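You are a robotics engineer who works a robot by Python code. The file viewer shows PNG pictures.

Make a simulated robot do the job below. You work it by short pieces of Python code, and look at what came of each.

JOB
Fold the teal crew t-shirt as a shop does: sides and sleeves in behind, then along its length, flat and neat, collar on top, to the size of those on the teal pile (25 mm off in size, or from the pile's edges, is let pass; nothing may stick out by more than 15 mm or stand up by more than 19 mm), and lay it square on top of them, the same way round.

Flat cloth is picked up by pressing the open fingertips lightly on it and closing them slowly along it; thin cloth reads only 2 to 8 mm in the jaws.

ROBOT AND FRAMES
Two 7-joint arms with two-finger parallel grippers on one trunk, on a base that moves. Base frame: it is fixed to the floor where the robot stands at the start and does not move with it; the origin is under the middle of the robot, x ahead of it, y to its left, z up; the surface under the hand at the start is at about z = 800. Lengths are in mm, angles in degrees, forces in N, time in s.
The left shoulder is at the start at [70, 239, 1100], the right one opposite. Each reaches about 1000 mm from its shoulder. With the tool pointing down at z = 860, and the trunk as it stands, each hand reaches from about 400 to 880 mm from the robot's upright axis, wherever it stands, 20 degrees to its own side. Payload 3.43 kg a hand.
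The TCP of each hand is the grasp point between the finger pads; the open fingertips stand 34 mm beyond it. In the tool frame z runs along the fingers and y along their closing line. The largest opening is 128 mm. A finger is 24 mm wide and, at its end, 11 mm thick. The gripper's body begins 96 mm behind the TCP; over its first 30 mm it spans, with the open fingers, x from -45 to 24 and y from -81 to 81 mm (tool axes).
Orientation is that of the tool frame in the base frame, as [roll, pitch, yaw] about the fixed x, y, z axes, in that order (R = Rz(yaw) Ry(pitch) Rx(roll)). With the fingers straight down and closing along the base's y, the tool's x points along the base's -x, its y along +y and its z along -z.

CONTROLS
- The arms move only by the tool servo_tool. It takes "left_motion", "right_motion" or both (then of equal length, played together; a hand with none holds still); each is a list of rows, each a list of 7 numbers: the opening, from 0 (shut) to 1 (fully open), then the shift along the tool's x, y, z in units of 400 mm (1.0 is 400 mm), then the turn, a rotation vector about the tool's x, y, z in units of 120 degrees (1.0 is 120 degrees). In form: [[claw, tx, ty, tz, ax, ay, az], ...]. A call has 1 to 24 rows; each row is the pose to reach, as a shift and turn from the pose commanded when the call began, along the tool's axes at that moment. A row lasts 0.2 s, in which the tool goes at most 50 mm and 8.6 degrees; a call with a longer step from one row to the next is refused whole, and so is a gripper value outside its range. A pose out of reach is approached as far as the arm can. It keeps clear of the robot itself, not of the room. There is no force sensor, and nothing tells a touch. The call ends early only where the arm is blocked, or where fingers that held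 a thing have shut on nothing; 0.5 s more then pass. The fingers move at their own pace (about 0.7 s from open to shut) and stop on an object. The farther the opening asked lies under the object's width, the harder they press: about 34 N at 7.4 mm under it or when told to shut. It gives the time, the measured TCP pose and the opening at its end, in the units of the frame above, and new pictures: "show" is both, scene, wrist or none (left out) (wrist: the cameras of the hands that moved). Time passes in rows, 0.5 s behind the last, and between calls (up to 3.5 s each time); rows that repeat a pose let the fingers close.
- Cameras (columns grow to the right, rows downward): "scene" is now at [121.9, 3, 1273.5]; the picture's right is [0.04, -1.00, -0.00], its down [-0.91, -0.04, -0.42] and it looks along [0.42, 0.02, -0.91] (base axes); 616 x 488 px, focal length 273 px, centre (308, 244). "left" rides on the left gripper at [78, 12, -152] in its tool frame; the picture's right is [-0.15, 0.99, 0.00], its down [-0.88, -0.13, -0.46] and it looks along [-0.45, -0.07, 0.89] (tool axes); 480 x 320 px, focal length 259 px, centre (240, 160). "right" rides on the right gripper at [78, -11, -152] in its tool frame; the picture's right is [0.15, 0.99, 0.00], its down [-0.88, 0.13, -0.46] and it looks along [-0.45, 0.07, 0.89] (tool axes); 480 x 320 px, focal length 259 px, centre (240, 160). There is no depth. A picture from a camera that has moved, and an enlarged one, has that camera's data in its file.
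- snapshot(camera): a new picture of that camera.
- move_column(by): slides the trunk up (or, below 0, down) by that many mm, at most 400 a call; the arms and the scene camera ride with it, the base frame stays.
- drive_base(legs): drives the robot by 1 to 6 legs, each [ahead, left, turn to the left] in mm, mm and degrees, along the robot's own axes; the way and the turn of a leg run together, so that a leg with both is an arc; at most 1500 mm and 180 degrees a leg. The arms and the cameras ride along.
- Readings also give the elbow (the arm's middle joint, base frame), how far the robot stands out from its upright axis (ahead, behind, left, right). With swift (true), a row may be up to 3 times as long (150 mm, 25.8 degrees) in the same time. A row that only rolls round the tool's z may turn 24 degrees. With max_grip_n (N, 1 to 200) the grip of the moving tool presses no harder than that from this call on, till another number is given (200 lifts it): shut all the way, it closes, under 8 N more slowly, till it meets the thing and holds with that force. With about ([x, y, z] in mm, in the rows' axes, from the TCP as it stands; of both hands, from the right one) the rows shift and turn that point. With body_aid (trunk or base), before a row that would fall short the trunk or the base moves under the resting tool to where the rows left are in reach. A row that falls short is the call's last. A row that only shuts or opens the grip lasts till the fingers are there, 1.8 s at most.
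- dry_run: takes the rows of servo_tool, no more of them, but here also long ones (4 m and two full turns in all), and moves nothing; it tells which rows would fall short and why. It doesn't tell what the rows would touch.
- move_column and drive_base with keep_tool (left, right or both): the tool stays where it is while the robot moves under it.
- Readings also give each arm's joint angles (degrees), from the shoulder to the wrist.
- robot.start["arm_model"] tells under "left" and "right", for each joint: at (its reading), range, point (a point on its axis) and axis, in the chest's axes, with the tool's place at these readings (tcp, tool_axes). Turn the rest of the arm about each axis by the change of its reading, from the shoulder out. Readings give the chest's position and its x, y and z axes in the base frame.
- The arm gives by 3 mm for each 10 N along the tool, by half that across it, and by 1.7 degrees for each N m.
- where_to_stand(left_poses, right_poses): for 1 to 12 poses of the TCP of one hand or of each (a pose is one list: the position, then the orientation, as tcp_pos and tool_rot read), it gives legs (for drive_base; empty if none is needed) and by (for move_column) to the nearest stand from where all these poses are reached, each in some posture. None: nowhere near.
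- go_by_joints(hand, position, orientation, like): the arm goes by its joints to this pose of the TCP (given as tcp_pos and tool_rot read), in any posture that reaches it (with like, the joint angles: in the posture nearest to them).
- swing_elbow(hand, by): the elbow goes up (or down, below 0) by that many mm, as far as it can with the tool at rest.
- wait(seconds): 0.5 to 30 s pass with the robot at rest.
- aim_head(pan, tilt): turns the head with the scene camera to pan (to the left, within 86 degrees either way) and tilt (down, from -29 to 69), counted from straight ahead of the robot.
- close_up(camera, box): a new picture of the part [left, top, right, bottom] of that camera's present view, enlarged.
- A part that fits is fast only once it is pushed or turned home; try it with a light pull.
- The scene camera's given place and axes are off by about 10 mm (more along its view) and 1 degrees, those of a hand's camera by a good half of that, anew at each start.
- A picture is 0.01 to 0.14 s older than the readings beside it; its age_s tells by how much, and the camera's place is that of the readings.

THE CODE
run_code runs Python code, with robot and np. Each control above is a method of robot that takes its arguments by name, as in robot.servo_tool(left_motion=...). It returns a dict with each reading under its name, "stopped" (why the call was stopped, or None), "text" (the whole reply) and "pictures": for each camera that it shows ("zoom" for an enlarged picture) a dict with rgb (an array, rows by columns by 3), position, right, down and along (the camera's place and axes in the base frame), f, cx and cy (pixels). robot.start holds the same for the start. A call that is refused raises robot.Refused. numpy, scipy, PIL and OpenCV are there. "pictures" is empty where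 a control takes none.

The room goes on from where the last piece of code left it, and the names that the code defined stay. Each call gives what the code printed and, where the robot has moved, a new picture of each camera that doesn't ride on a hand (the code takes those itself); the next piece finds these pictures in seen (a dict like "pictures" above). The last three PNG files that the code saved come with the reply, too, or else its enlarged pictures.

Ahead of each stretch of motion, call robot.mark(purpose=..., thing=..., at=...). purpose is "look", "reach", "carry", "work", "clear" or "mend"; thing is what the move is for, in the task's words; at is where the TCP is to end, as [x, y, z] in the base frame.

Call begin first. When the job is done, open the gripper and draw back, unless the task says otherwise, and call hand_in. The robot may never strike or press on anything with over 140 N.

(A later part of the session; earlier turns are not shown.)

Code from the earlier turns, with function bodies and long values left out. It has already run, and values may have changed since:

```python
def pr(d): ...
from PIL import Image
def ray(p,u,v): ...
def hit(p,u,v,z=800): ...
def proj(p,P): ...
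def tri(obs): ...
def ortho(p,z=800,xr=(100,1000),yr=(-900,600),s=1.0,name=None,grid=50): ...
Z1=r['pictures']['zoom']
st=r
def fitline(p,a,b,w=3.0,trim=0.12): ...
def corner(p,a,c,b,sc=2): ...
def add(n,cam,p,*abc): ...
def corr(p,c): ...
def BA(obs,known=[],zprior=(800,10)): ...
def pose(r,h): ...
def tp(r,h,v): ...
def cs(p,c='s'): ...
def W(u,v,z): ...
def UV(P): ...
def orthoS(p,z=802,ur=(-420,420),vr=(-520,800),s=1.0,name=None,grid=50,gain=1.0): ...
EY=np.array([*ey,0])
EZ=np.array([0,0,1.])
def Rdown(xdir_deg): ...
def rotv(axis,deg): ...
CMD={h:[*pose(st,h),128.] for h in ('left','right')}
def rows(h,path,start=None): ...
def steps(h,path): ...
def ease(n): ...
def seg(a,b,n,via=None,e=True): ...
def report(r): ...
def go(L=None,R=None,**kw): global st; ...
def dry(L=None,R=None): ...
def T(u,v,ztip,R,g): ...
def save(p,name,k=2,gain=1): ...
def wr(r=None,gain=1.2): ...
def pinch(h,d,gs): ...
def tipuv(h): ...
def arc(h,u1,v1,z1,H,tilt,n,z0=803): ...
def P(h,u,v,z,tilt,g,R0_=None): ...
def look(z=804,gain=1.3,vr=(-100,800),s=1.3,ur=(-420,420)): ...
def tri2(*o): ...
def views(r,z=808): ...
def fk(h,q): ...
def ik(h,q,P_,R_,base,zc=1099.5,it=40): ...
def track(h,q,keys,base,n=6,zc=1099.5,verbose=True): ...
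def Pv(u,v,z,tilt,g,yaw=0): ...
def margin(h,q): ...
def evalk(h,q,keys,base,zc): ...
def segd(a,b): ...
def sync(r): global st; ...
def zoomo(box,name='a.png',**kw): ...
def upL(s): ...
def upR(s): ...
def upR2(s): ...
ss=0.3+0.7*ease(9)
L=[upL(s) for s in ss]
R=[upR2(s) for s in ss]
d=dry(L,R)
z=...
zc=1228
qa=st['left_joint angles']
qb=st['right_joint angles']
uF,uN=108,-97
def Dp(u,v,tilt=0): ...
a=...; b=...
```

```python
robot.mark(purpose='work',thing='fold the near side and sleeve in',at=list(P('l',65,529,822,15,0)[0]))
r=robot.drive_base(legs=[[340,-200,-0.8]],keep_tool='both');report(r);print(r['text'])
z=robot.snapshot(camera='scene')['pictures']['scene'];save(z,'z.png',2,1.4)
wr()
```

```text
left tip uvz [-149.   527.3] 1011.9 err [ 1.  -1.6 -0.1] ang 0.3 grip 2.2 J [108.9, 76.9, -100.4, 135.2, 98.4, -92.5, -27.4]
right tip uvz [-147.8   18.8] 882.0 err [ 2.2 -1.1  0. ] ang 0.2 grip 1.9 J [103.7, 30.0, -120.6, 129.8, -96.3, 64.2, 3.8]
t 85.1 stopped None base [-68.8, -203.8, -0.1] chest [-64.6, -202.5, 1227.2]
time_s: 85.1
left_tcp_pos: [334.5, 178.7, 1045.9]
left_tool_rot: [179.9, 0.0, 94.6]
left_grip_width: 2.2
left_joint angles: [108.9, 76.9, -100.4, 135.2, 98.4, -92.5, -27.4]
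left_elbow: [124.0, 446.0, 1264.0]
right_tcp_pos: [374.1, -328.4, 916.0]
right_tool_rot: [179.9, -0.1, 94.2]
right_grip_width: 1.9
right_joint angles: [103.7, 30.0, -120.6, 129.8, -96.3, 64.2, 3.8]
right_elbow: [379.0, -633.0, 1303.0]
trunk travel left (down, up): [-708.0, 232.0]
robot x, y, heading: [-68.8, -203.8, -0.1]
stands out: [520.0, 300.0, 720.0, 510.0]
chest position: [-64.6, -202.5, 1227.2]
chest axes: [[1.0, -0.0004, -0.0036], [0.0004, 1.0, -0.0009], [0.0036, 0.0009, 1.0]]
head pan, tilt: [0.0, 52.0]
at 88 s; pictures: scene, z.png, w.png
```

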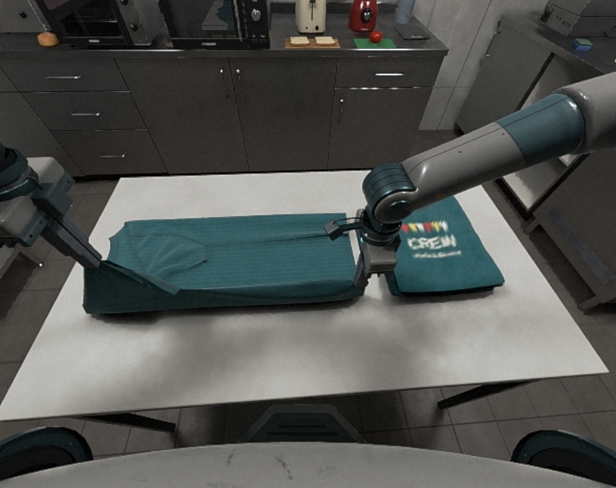

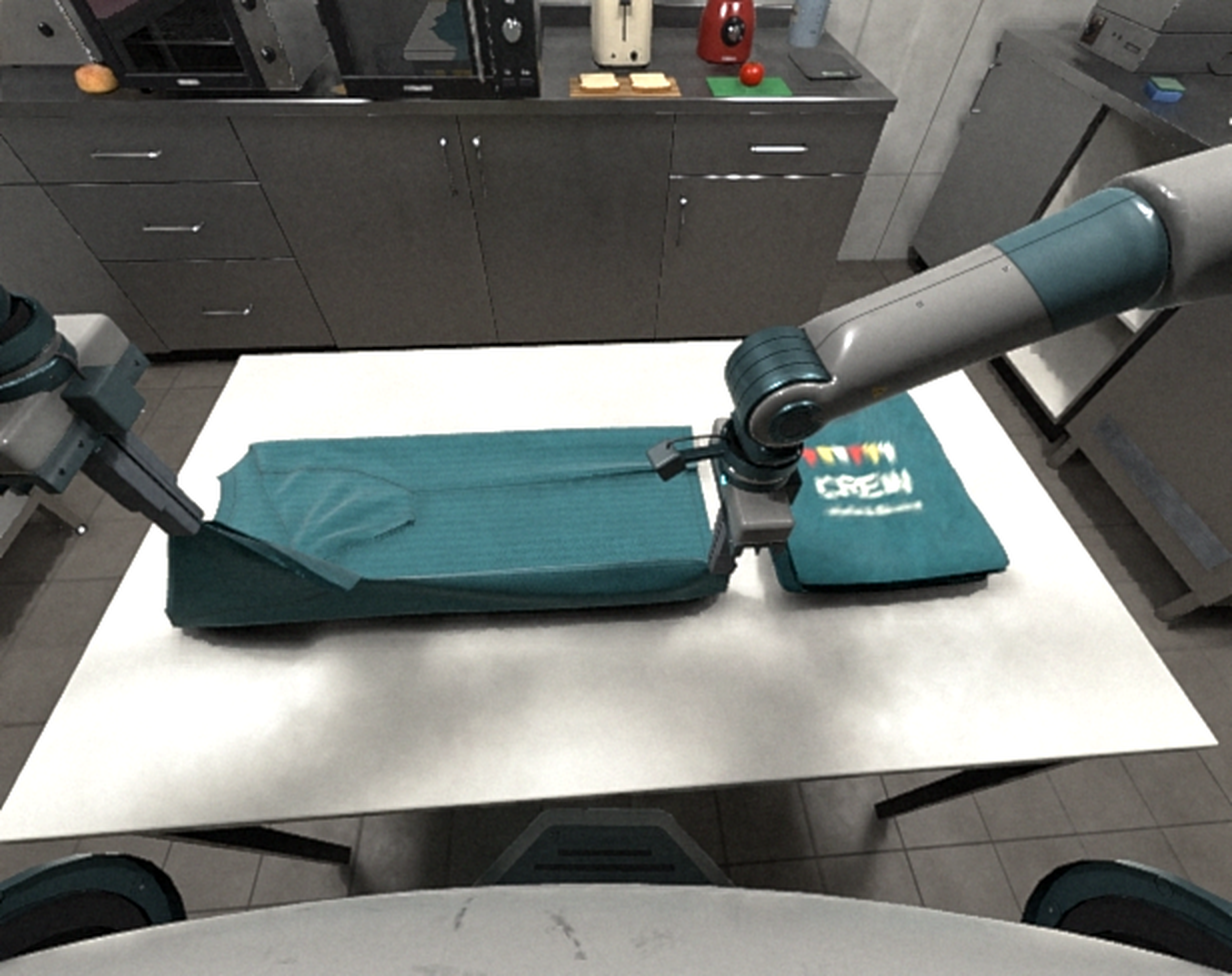

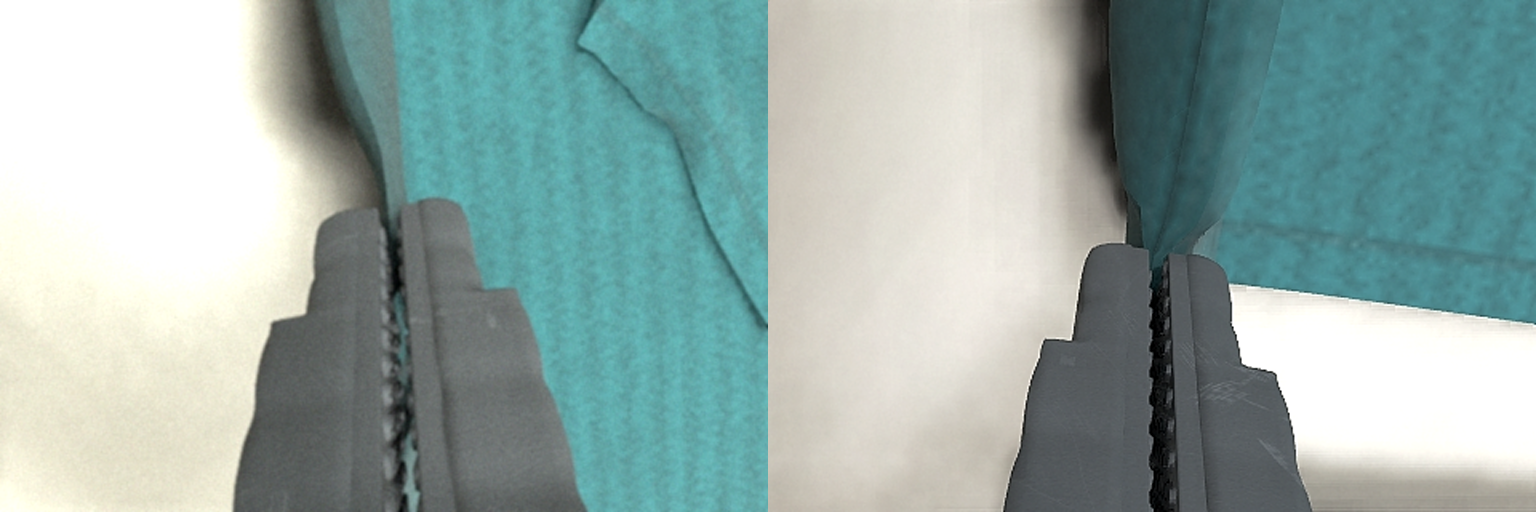

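```python
sync(r)
L=[];R=[]
for s in ease(13):
    L.append(P('l',-149+(149+60)*s,528.5,1012-(1012-826)*s+6*np.sin(np.pi*s),30*s,0))
    R.append(P('r',-148+(148-54)*s,19,882-(882-815)*s+4*np.sin(np.pi*s),30*s,0))
print(steps('left',L),steps('right',R));d=dry(L,R)
if 'every row' in d['text']:
    r=go(L,R,show='both')
    z=zoomo([60,170,420,330],z=806,ur=(-250,220),vr=(-60,760),s=1.5,gain=1.3)
    a=orthoS(cs(r['pictures']['left'],'l'),z=808,ur=(-180,180),vr=(380,680),s=2,grid=20);b=orthoS(cs(r['pictures']['right'],'r'),z=808,ur=(-180,180),vr=(-60,240),s=2,grid=20)
    Image.fromarray(np.hstack([a,b])).save('b.png');wr()
```

```text
(np.float64(31.1), np.float64(3.2)) (np.float64(13.9), np.float64(3.2))
every row is in reach
left tip uvz [ 59.5 526.5] 826.9 err [-0.4 -2.   1. ] ang 0.2 grip 2.2 J [82.9, 36.8, -106.3, 54.7, 108.0, -97.7, -69.5]
right tip uvz [-54.3  17.9] 815.1 err [-0.3 -1.3  0.2] ang 0.3 grip 1.9 J [88.2, 19.2, -116.5, 78.9, -62.0, 81.7, -42.5]
t 95.7 stopped None base [-68.9, -203.7, -0.1] chest [-63.0, -202.5, 1230.6]
at 96 s; pictures: scene, a.png, b.png, w.png
```

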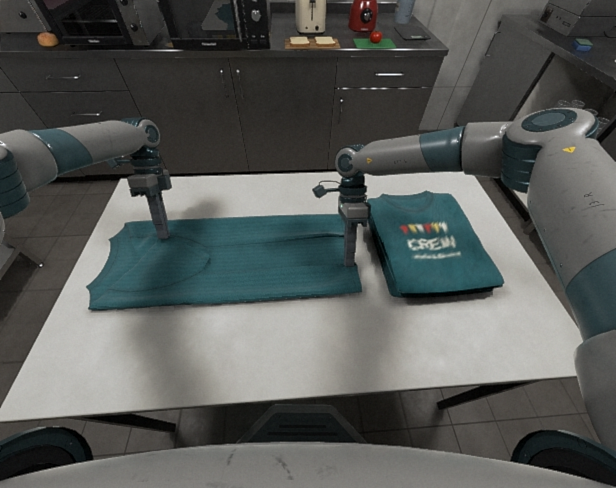

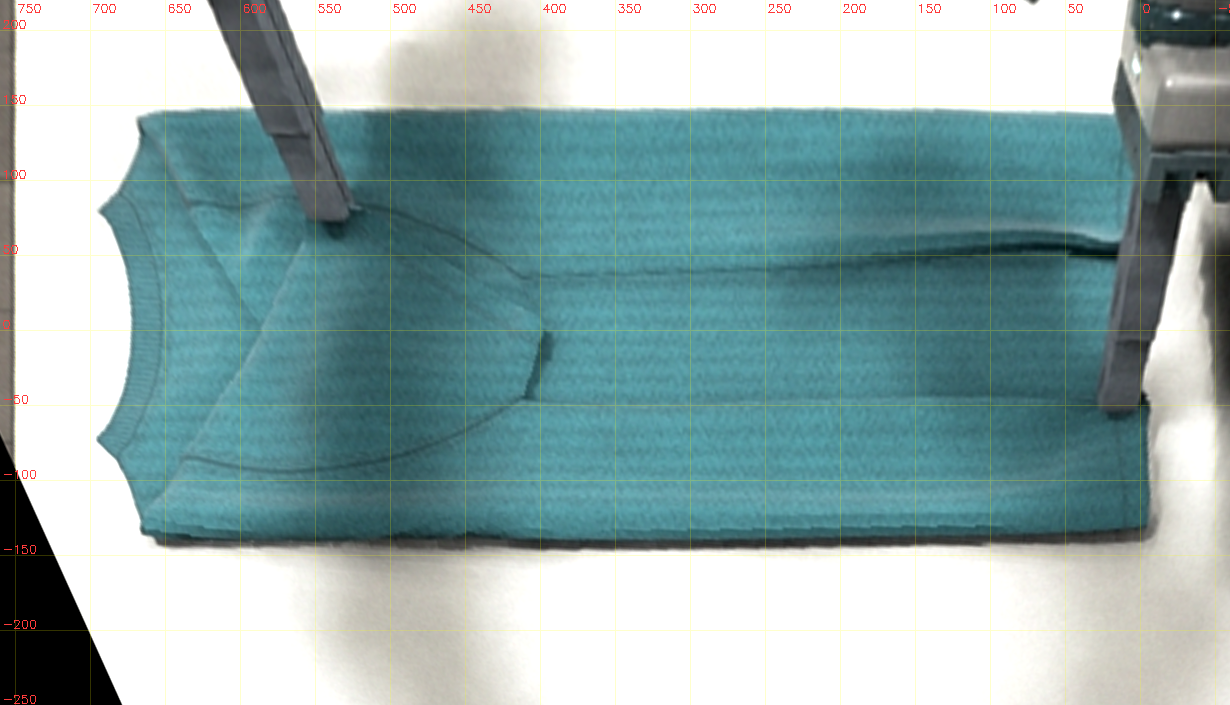

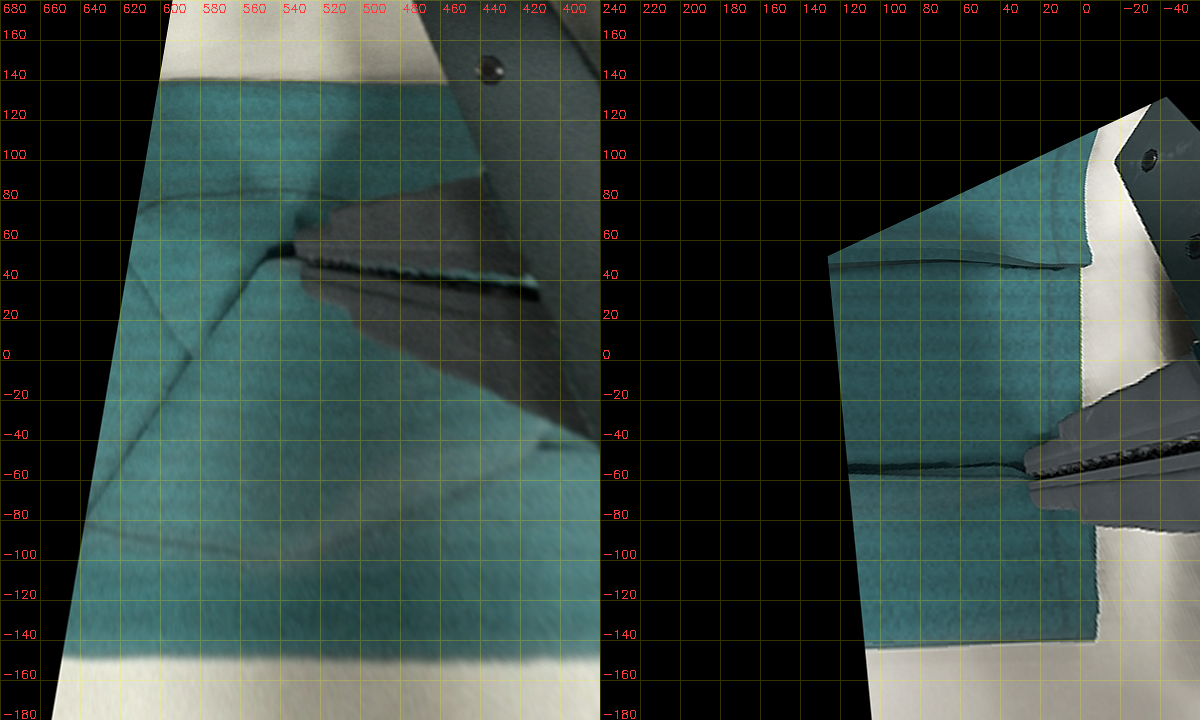

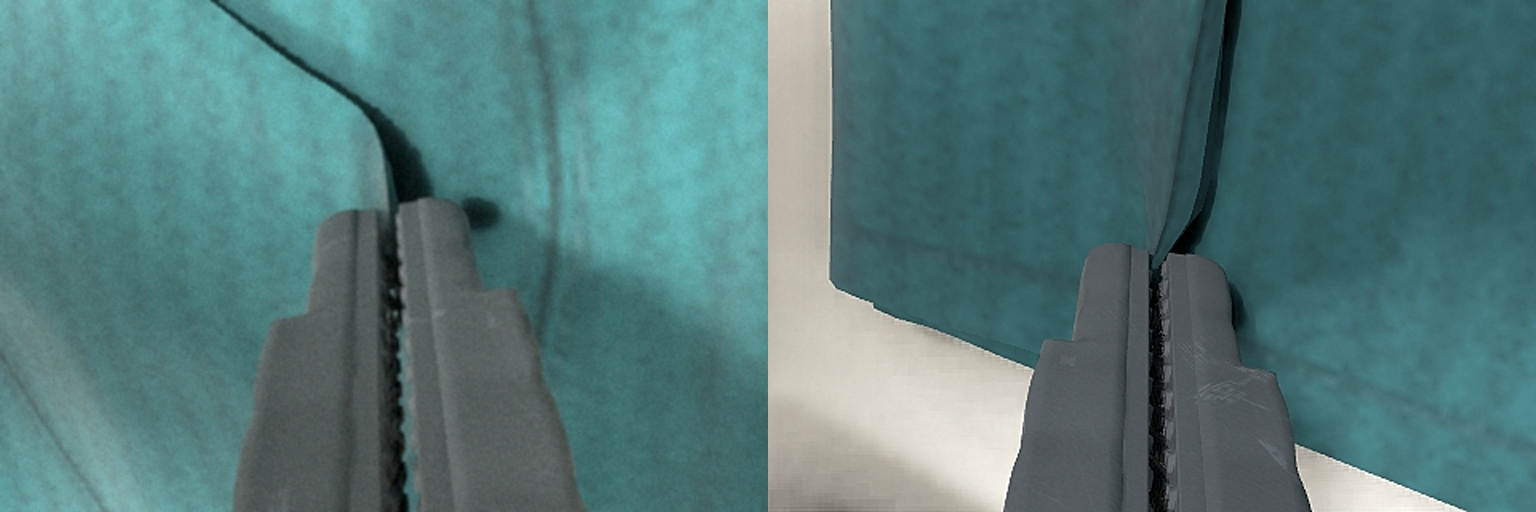

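```python
ZP=robot.close_up(camera='scene',box=[355,180,515,307])['pictures']['zoom'];save(ZP,'z.png',2,1.6)
ZP0=None
a=orthoS(cs(ZP),z=850,ur=(-200,240),vr=(-400,-20),s=2,grid=20,gain=1.4)
b=orthoS(cs(Z1),z=850,ur=(-200,240),vr=(-400,-20),s=2,grid=20,gain=1.4)
Image.fromarray(np.hstack([a,b])).save('a.png')
```

```text
at 96 s; pictures: z.png, a.png
```

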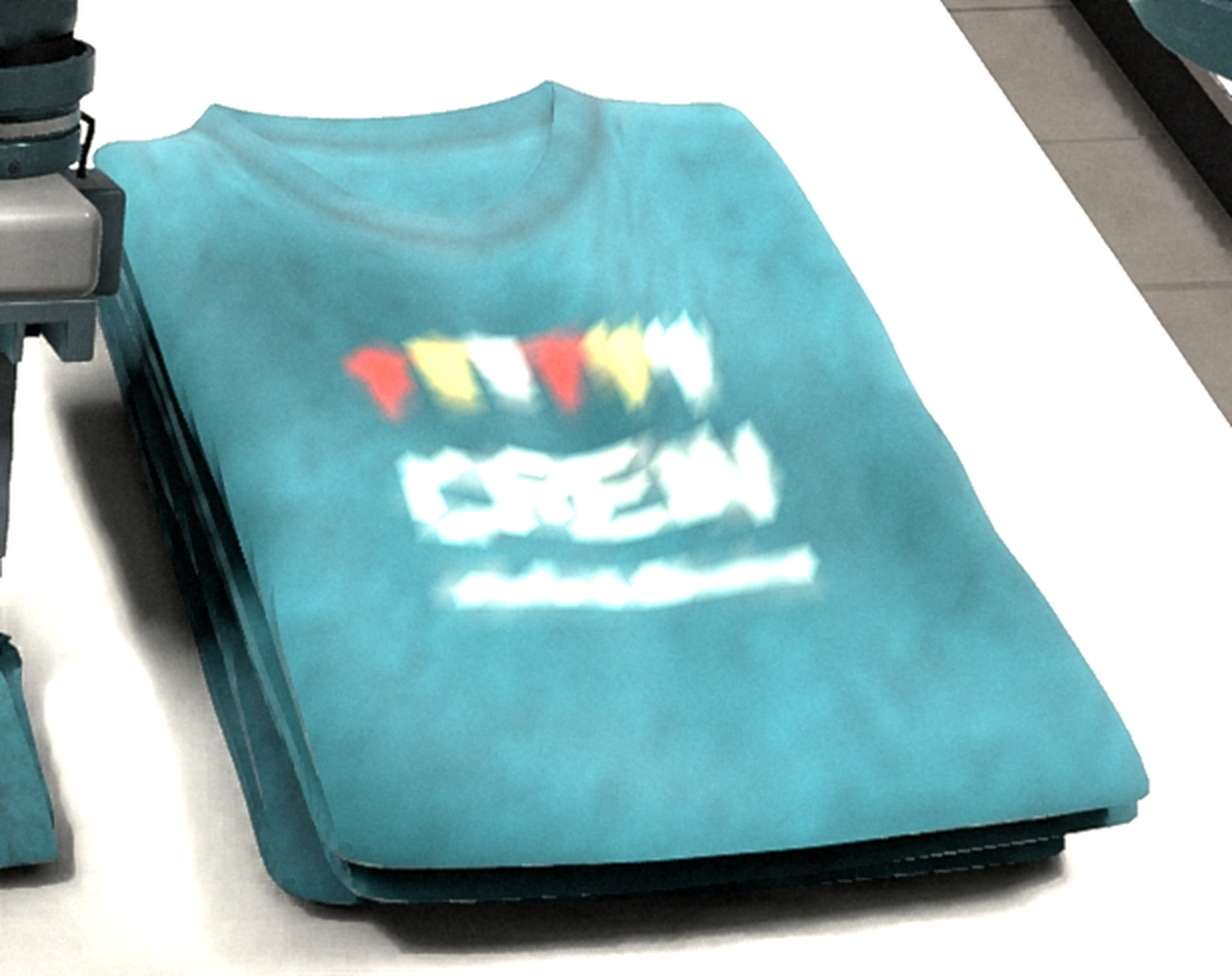

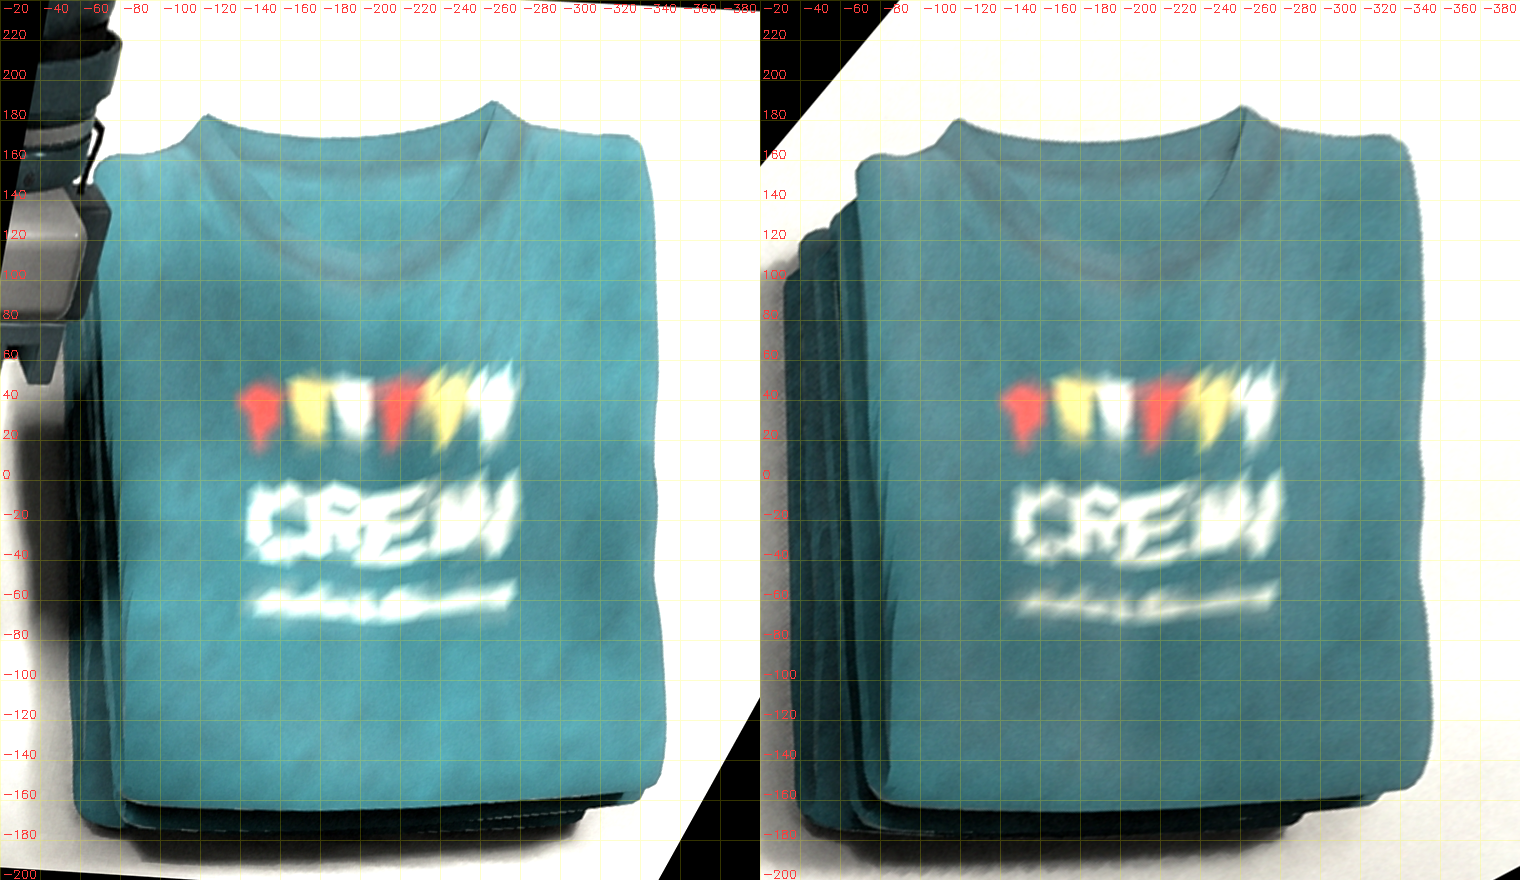

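```python
L=[P('l',68,529,823,25,0),P('l',76,529,820,19,0),P('l',80,529,818,13,0),P('l',81,529,816,7,14),P('l',86,529,814,1,15),P('l',95,529,812.5,-4,15),P('l',104,529,812,-7,15),P('l',111,528,815,-8,15),P('l',114,522,832,-6,18),P('l',113,508,858,-4,22),P('l',111,490,882,-1,26),P('l',110,478,892,0,28)]
R=[P('r',-52,19,814,25,0),P('r',-49,19,813,19,0),P('r',-47,19,812,13,0),P('r',-46,19,811,7,14),P('r',-41,19,809.5,2,15),P('r',-31,19,808.5,0,15),P('r',-19,19,808,0,15),P('r',-10,19,811,0,15),P('r',-9,19,828,0,18),P('r',-20,19,852,0,22),P('r',-38,19,872,0,26),P('r',-50,19,878,0,28)]
print(steps('left',L),steps('right',R));d=dry(L,R)
if 'every row' in d['text']:
    robot.mark(purpose='clear',thing='near side and sleeve: let go and smooth',at=list(L[-1][0]))
    r=go(L,R,show='both')
    z=zoomo([60,170,420,330],z=806,ur=(-250,220),vr=(-60,760),s=1.5,gain=1.3);save(z,'z.png',2,1.5)
    a=orthoS(cs(r['pictures']['left'],'l'),z=808,ur=(-180,180),vr=(380,680),s=2,grid=20);b=orthoS(cs(r['pictures']['right'],'r'),z=808,ur=(-180,180),vr=(-60,240),s=2,grid=20)
    Image.fromarray(np.hstack([a,b])).save('b.png')
```

```text
(np.float64(30.1), np.float64(6.0)) (np.float64(26.9), np.float64(6.0))
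every row is in reach
left tip uvz [109.7 476.1] 893.0 err [-0.1 -1.8  1. ] ang 0.2 grip 26.3 J [93.8, 47.1, -105.8, 86.8, 93.4, -76.9, -46.8]
right tip uvz [-49.4  17.9] 877.9 err [ 0.6 -0.9 -0.1] ang 0.3 grip 26.3 J [103.5, 27.1, -121.0, 112.1, -88.0, 62.9, -12.8]
t 98.7 stopped None base [-69.0, -203.7, -0.1] chest [-63.6, -202.6, 1227.1]
at 99 s; pictures: scene, a.png, z.png, b.png
```

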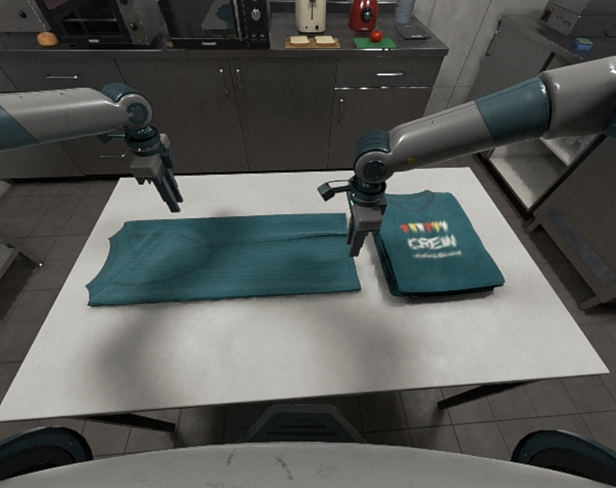

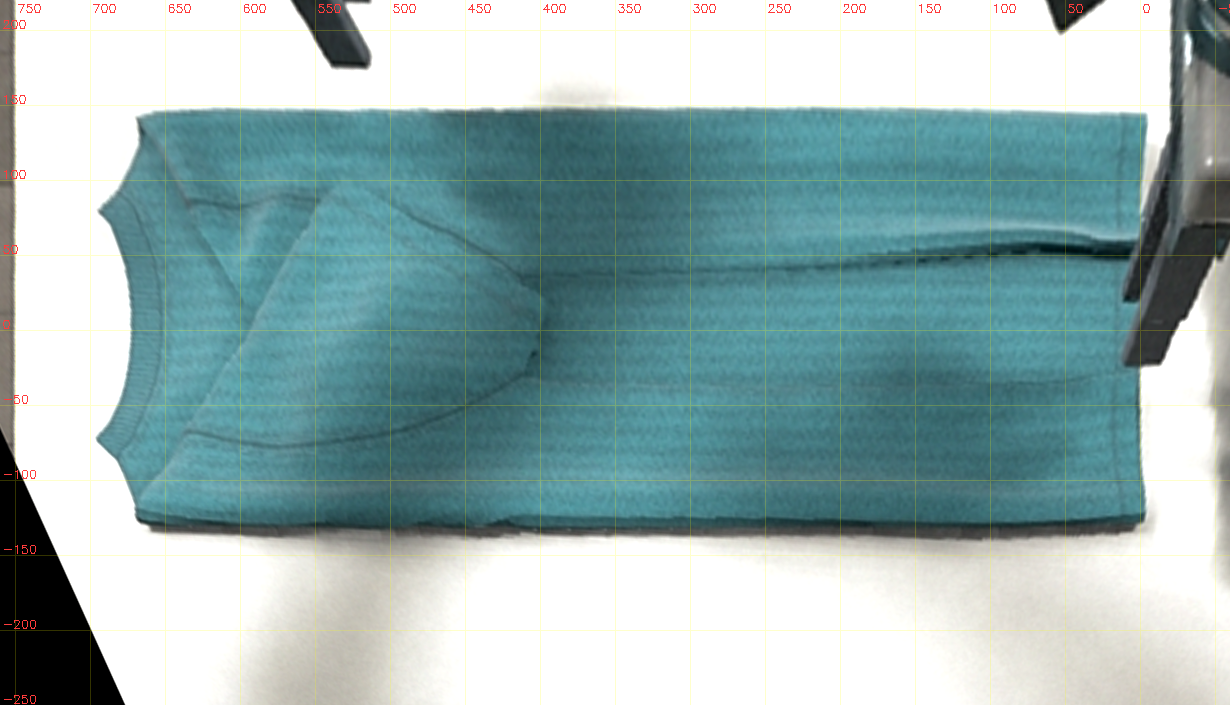

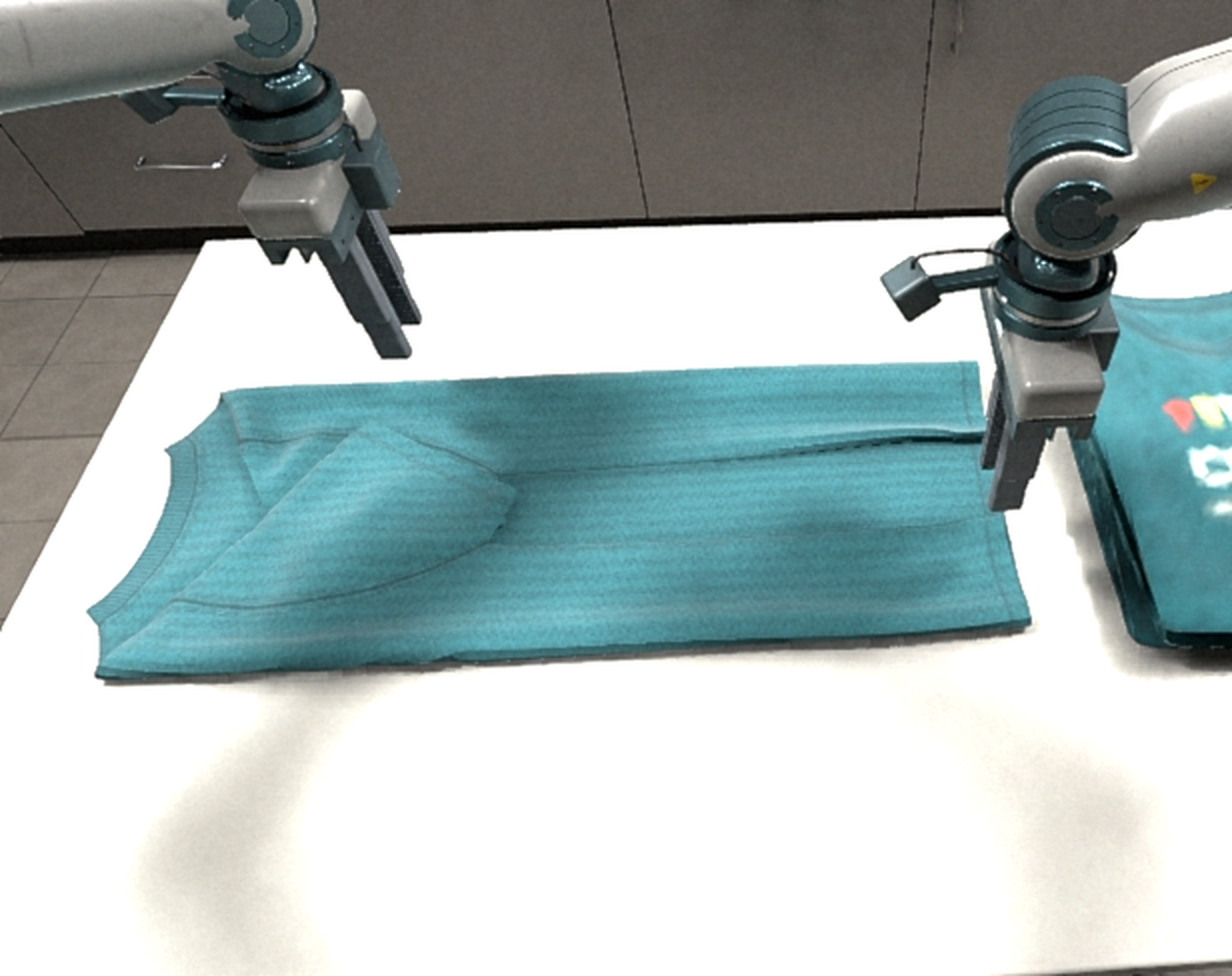

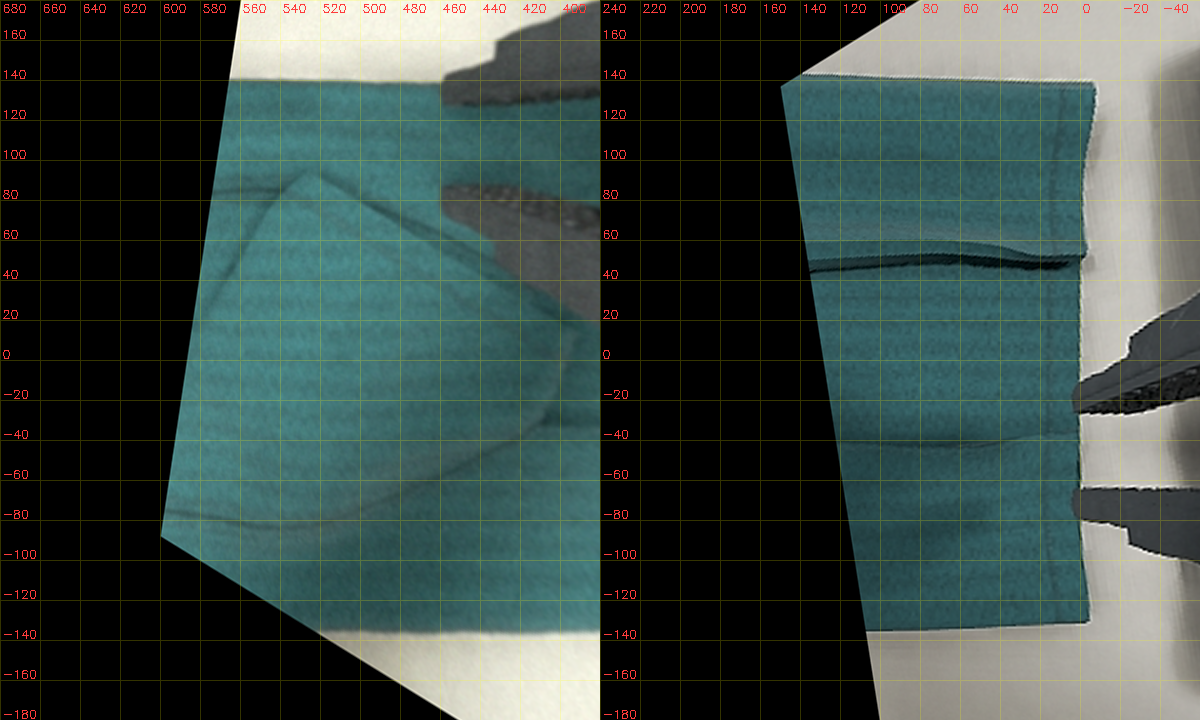

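```python
sync(r)
uF,uN=104,-96
gl=Pv(uF,28,832,0,42,180);gr=Pv(uN,28,832,0,42,180)
n=17
L=seg(CMD['left'],gl,n,via=W(115,120,960));R=seg(CMD['right'],gr,13,via=W(-96,26,915));R=R+[R[-1]]*0
R=seg(CMD['right'],gr,n,via=W(-100,26,915))
print(steps('left',L),steps('right',R));d=dry(L,R)
if 'every row' in d['text']:
    robot.mark(purpose='reach',thing='hem of the teal t-shirt',at=list(gl[0]))
    r=go(L,R,show='both')
    a=orthoS(cs(r['pictures']['left'],'l'),z=806,ur=(0,200),vr=(-70,130),s=3,grid=20);b=orthoS(cs(r['pictures']['right'],'r'),z=806,ur=(-200,0),vr=(-70,130),s=3,grid=20)
    Image.fromarray(np.hstack([a,b])).save('b.png')
```

```text
(np.float64(40.9), np.float64(7.3)) (np.float64(5.5), np.float64(7.3))
every row is in reach
left tip uvz [103.7  28.5] 829.8 err [-0.4  0.3 -2.2] ang 0.3 grip 41.4 J [86.0, -5.8, -106.5, 53.2, 96.2, -74.8, 63.2]
right tip uvz [-97.1  28.5] 831.9 err [-0.9  0.2 -0.1] ang 0.4 grip 42.5 J [99.9, 25.7, -124.1, 118.3, -96.3, 59.4, -92.9]
t 103.7 stopped None base [-68.9, -203.7, -0.1] chest [-63.2, -204.8, 1227.2]
at 104 s; pictures: scene, b.png
```

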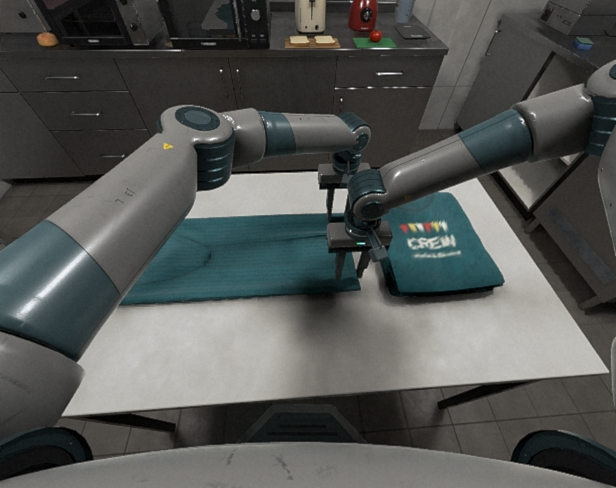

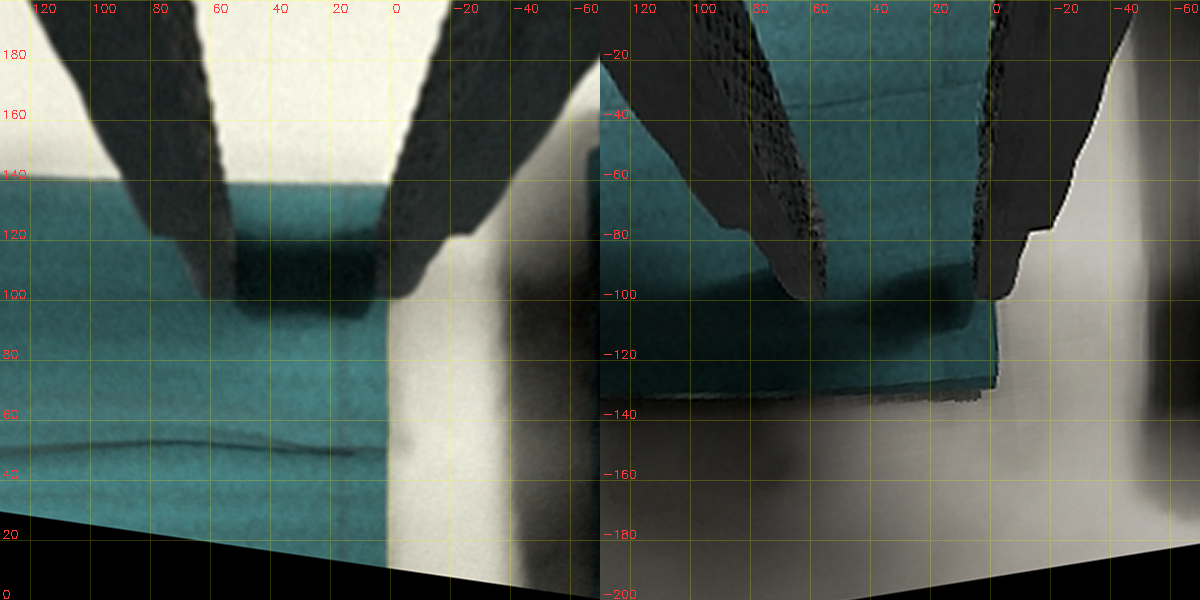

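```python
gl=Pv(uF,30,804.3,0,42,180);gr=Pv(uN+1,28.5,802.4,0,42,180)
r=go(seg(CMD['left'],gl,5),seg(CMD['right'],gr,5))
def pinch2(h,d,gs,gend=9):
    p,R,g0=CMD[h];out=[]
    for i,g in enumerate(gs):
        gn=gs[min(i+1,len(gs)-1)]
        out.append([p+np.asarray(d)*(g0-max((g+gn)/2,gend))/2,R,g])
    return out
gs=[38,34,30,26,22,18,14,0,0,0]
r=go(pinch2('left',EY,gs),pinch2('right',EY,gs),show='wrist')
wr(gain=1.6)
z=robot.close_up(camera='scene',box=[290,195,400,305])['pictures']['zoom'];save(z,'z.png',2,1.8)
```

```text
left tip uvz [104.   30.3] 805.4 err [-0.1  0.2  1.1] ang 0.3 grip 41.4 J [83.6, -6.2, -106.8, 51.3, 94.8, -73.4, 62.3]
right tip uvz [-96.3  28.9] 805.4 err [-1.2  0.2  3. ] ang 0.2 grip 42.5 J [97.4, 24.6, -125.7, 116.4, -99.0, 57.9, -92.2]
t 105.2 stopped None base [-69.0, -203.8, -0.1] chest [-64.5, -204.6, 1227.5]
left tip uvz [104.2  46.8] 804.9 err [-0.2  0.4  0.6] ang 0.6 grip 2.2 J [84.0, -3.2, -106.7, 55.7, 93.7, -72.7, 64.0]
right tip uvz [-96.   45.6] 805.2 err [-1.1  0.4  2.8] ang 0.3 grip 2.2 J [96.9, 22.7, -124.8, 116.0, -99.3, 58.3, -90.4]
t 108.1 stopped None base [-68.9, -203.7, -0.1] chest [-64.2, -204.7, 1227.3]
at 108 s; pictures: scene, w.png, z.png
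```

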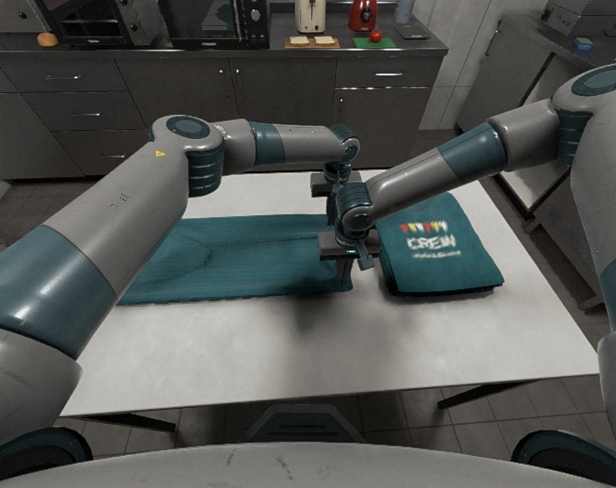

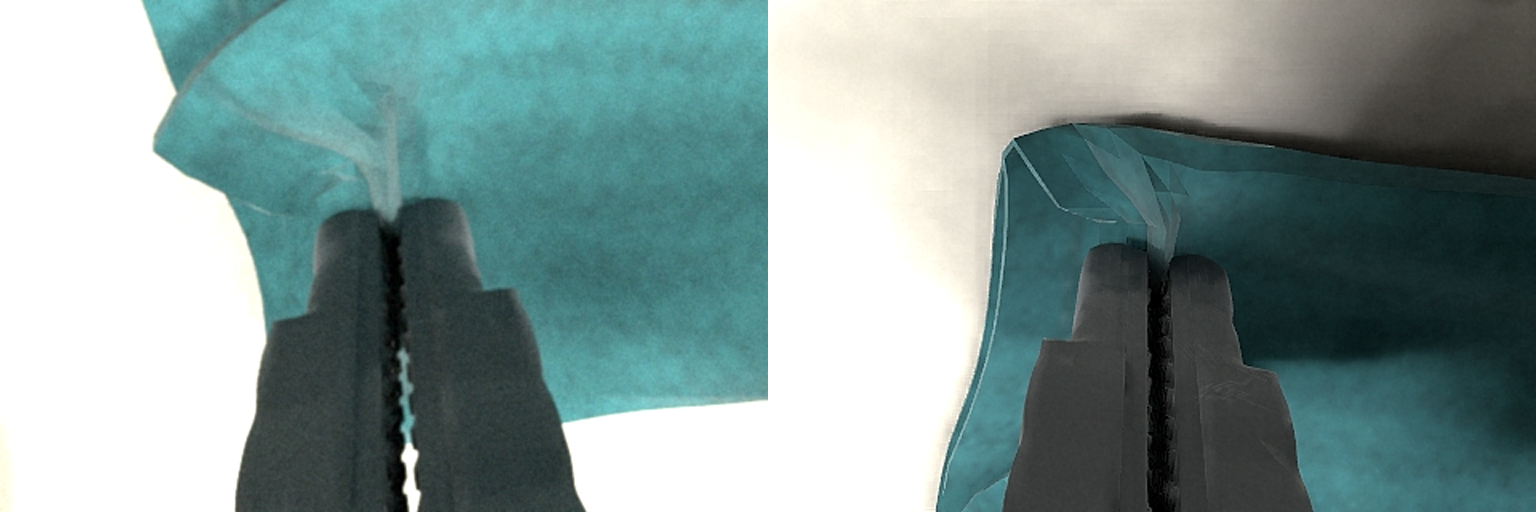

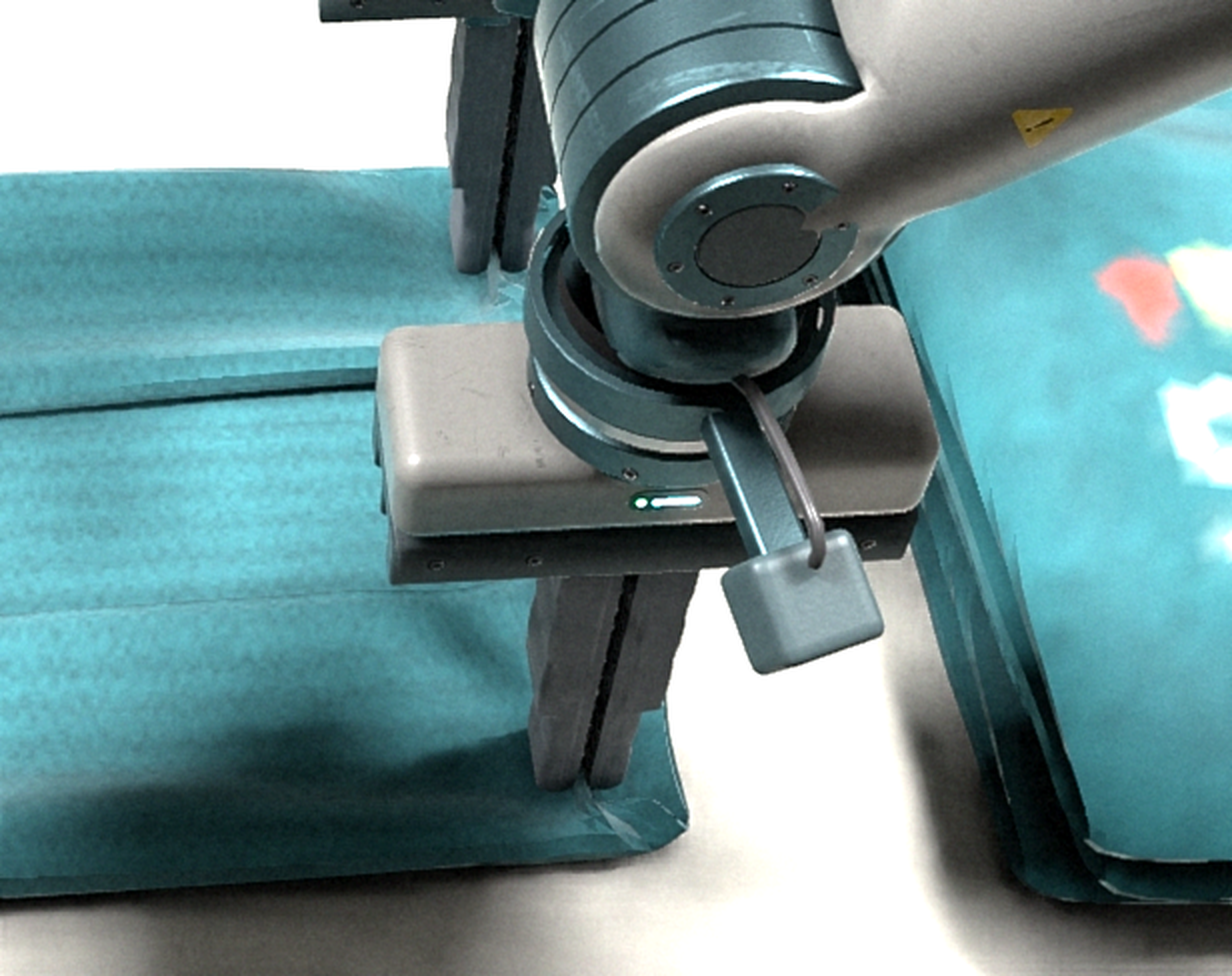

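```python
a=orthoS(cs(r['pictures']['left'],'l'),z=806,ur=(0,200),vr=(-50,190),s=3,grid=20);b=orthoS(cs(r['pictures']['right'],'r'),z=806,ur=(-200,0),vr=(-50,190),s=3,grid=20,gain=1.5)
Image.fromarray(np.hstack([a,b])).save('b.png')
zl=robot.close_up(camera='left',box=[150,20,330,140])['pictures']['zoom'];save(zl,'zl.png',2,1.3)
zr=robot.close_up(camera='right',box=[180,80,300,160])['pictures']['zoom'];save(zr,'zr.png',2,2.2)
```

```text
at 108 s; pictures: b.png, zl.png, zr.png
```

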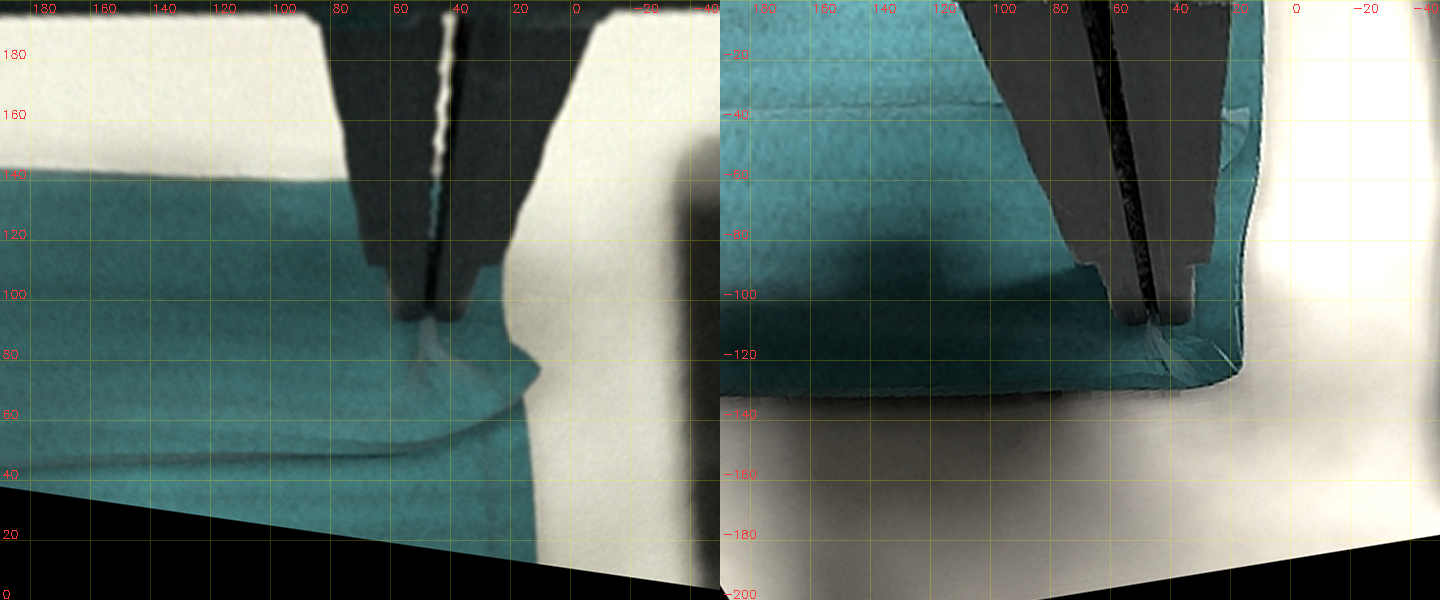

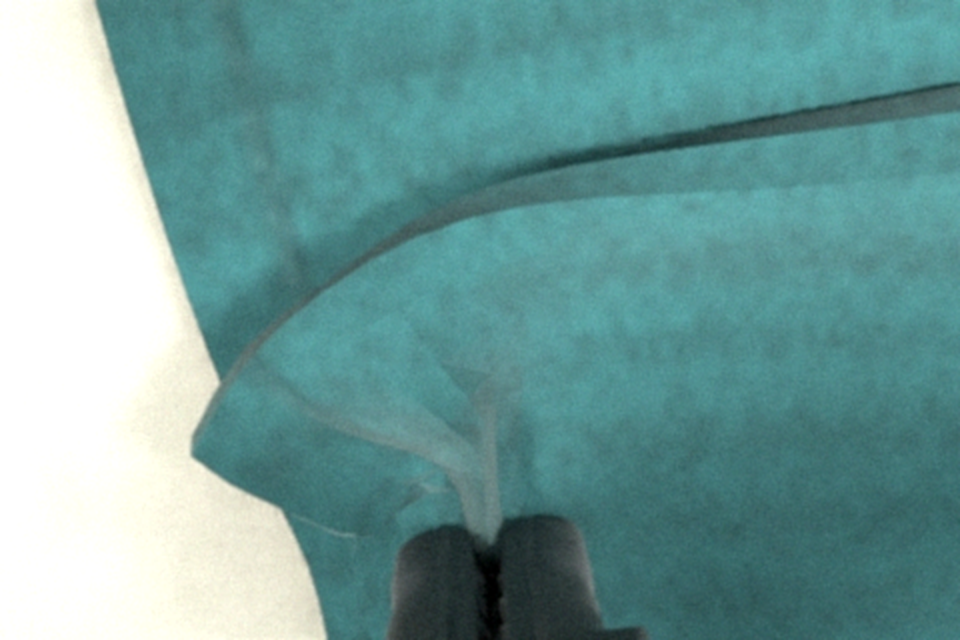

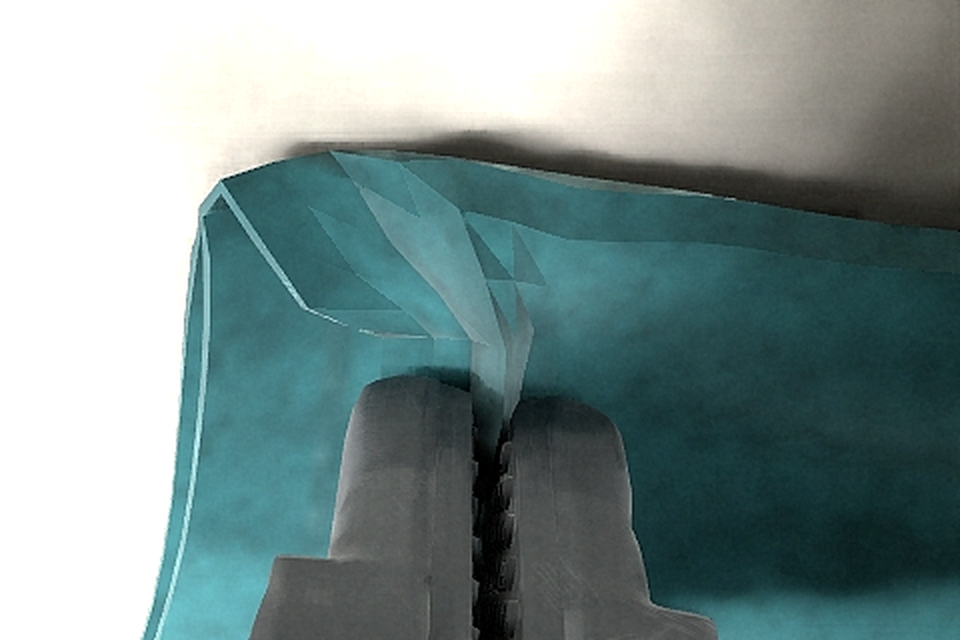

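```python
z=zoomo([100,170,420,330],z=806,ur=(-200,200),vr=(-60,660),s=1.7,gain=1.5);save(z,'z.png',2,1.7)
zr=robot.snapshot(camera='right')['pictures']['right'];save(zr,'zr.png',2,1.6)
```

```text
at 108 s; pictures: a.png, z.png, zr.png
```

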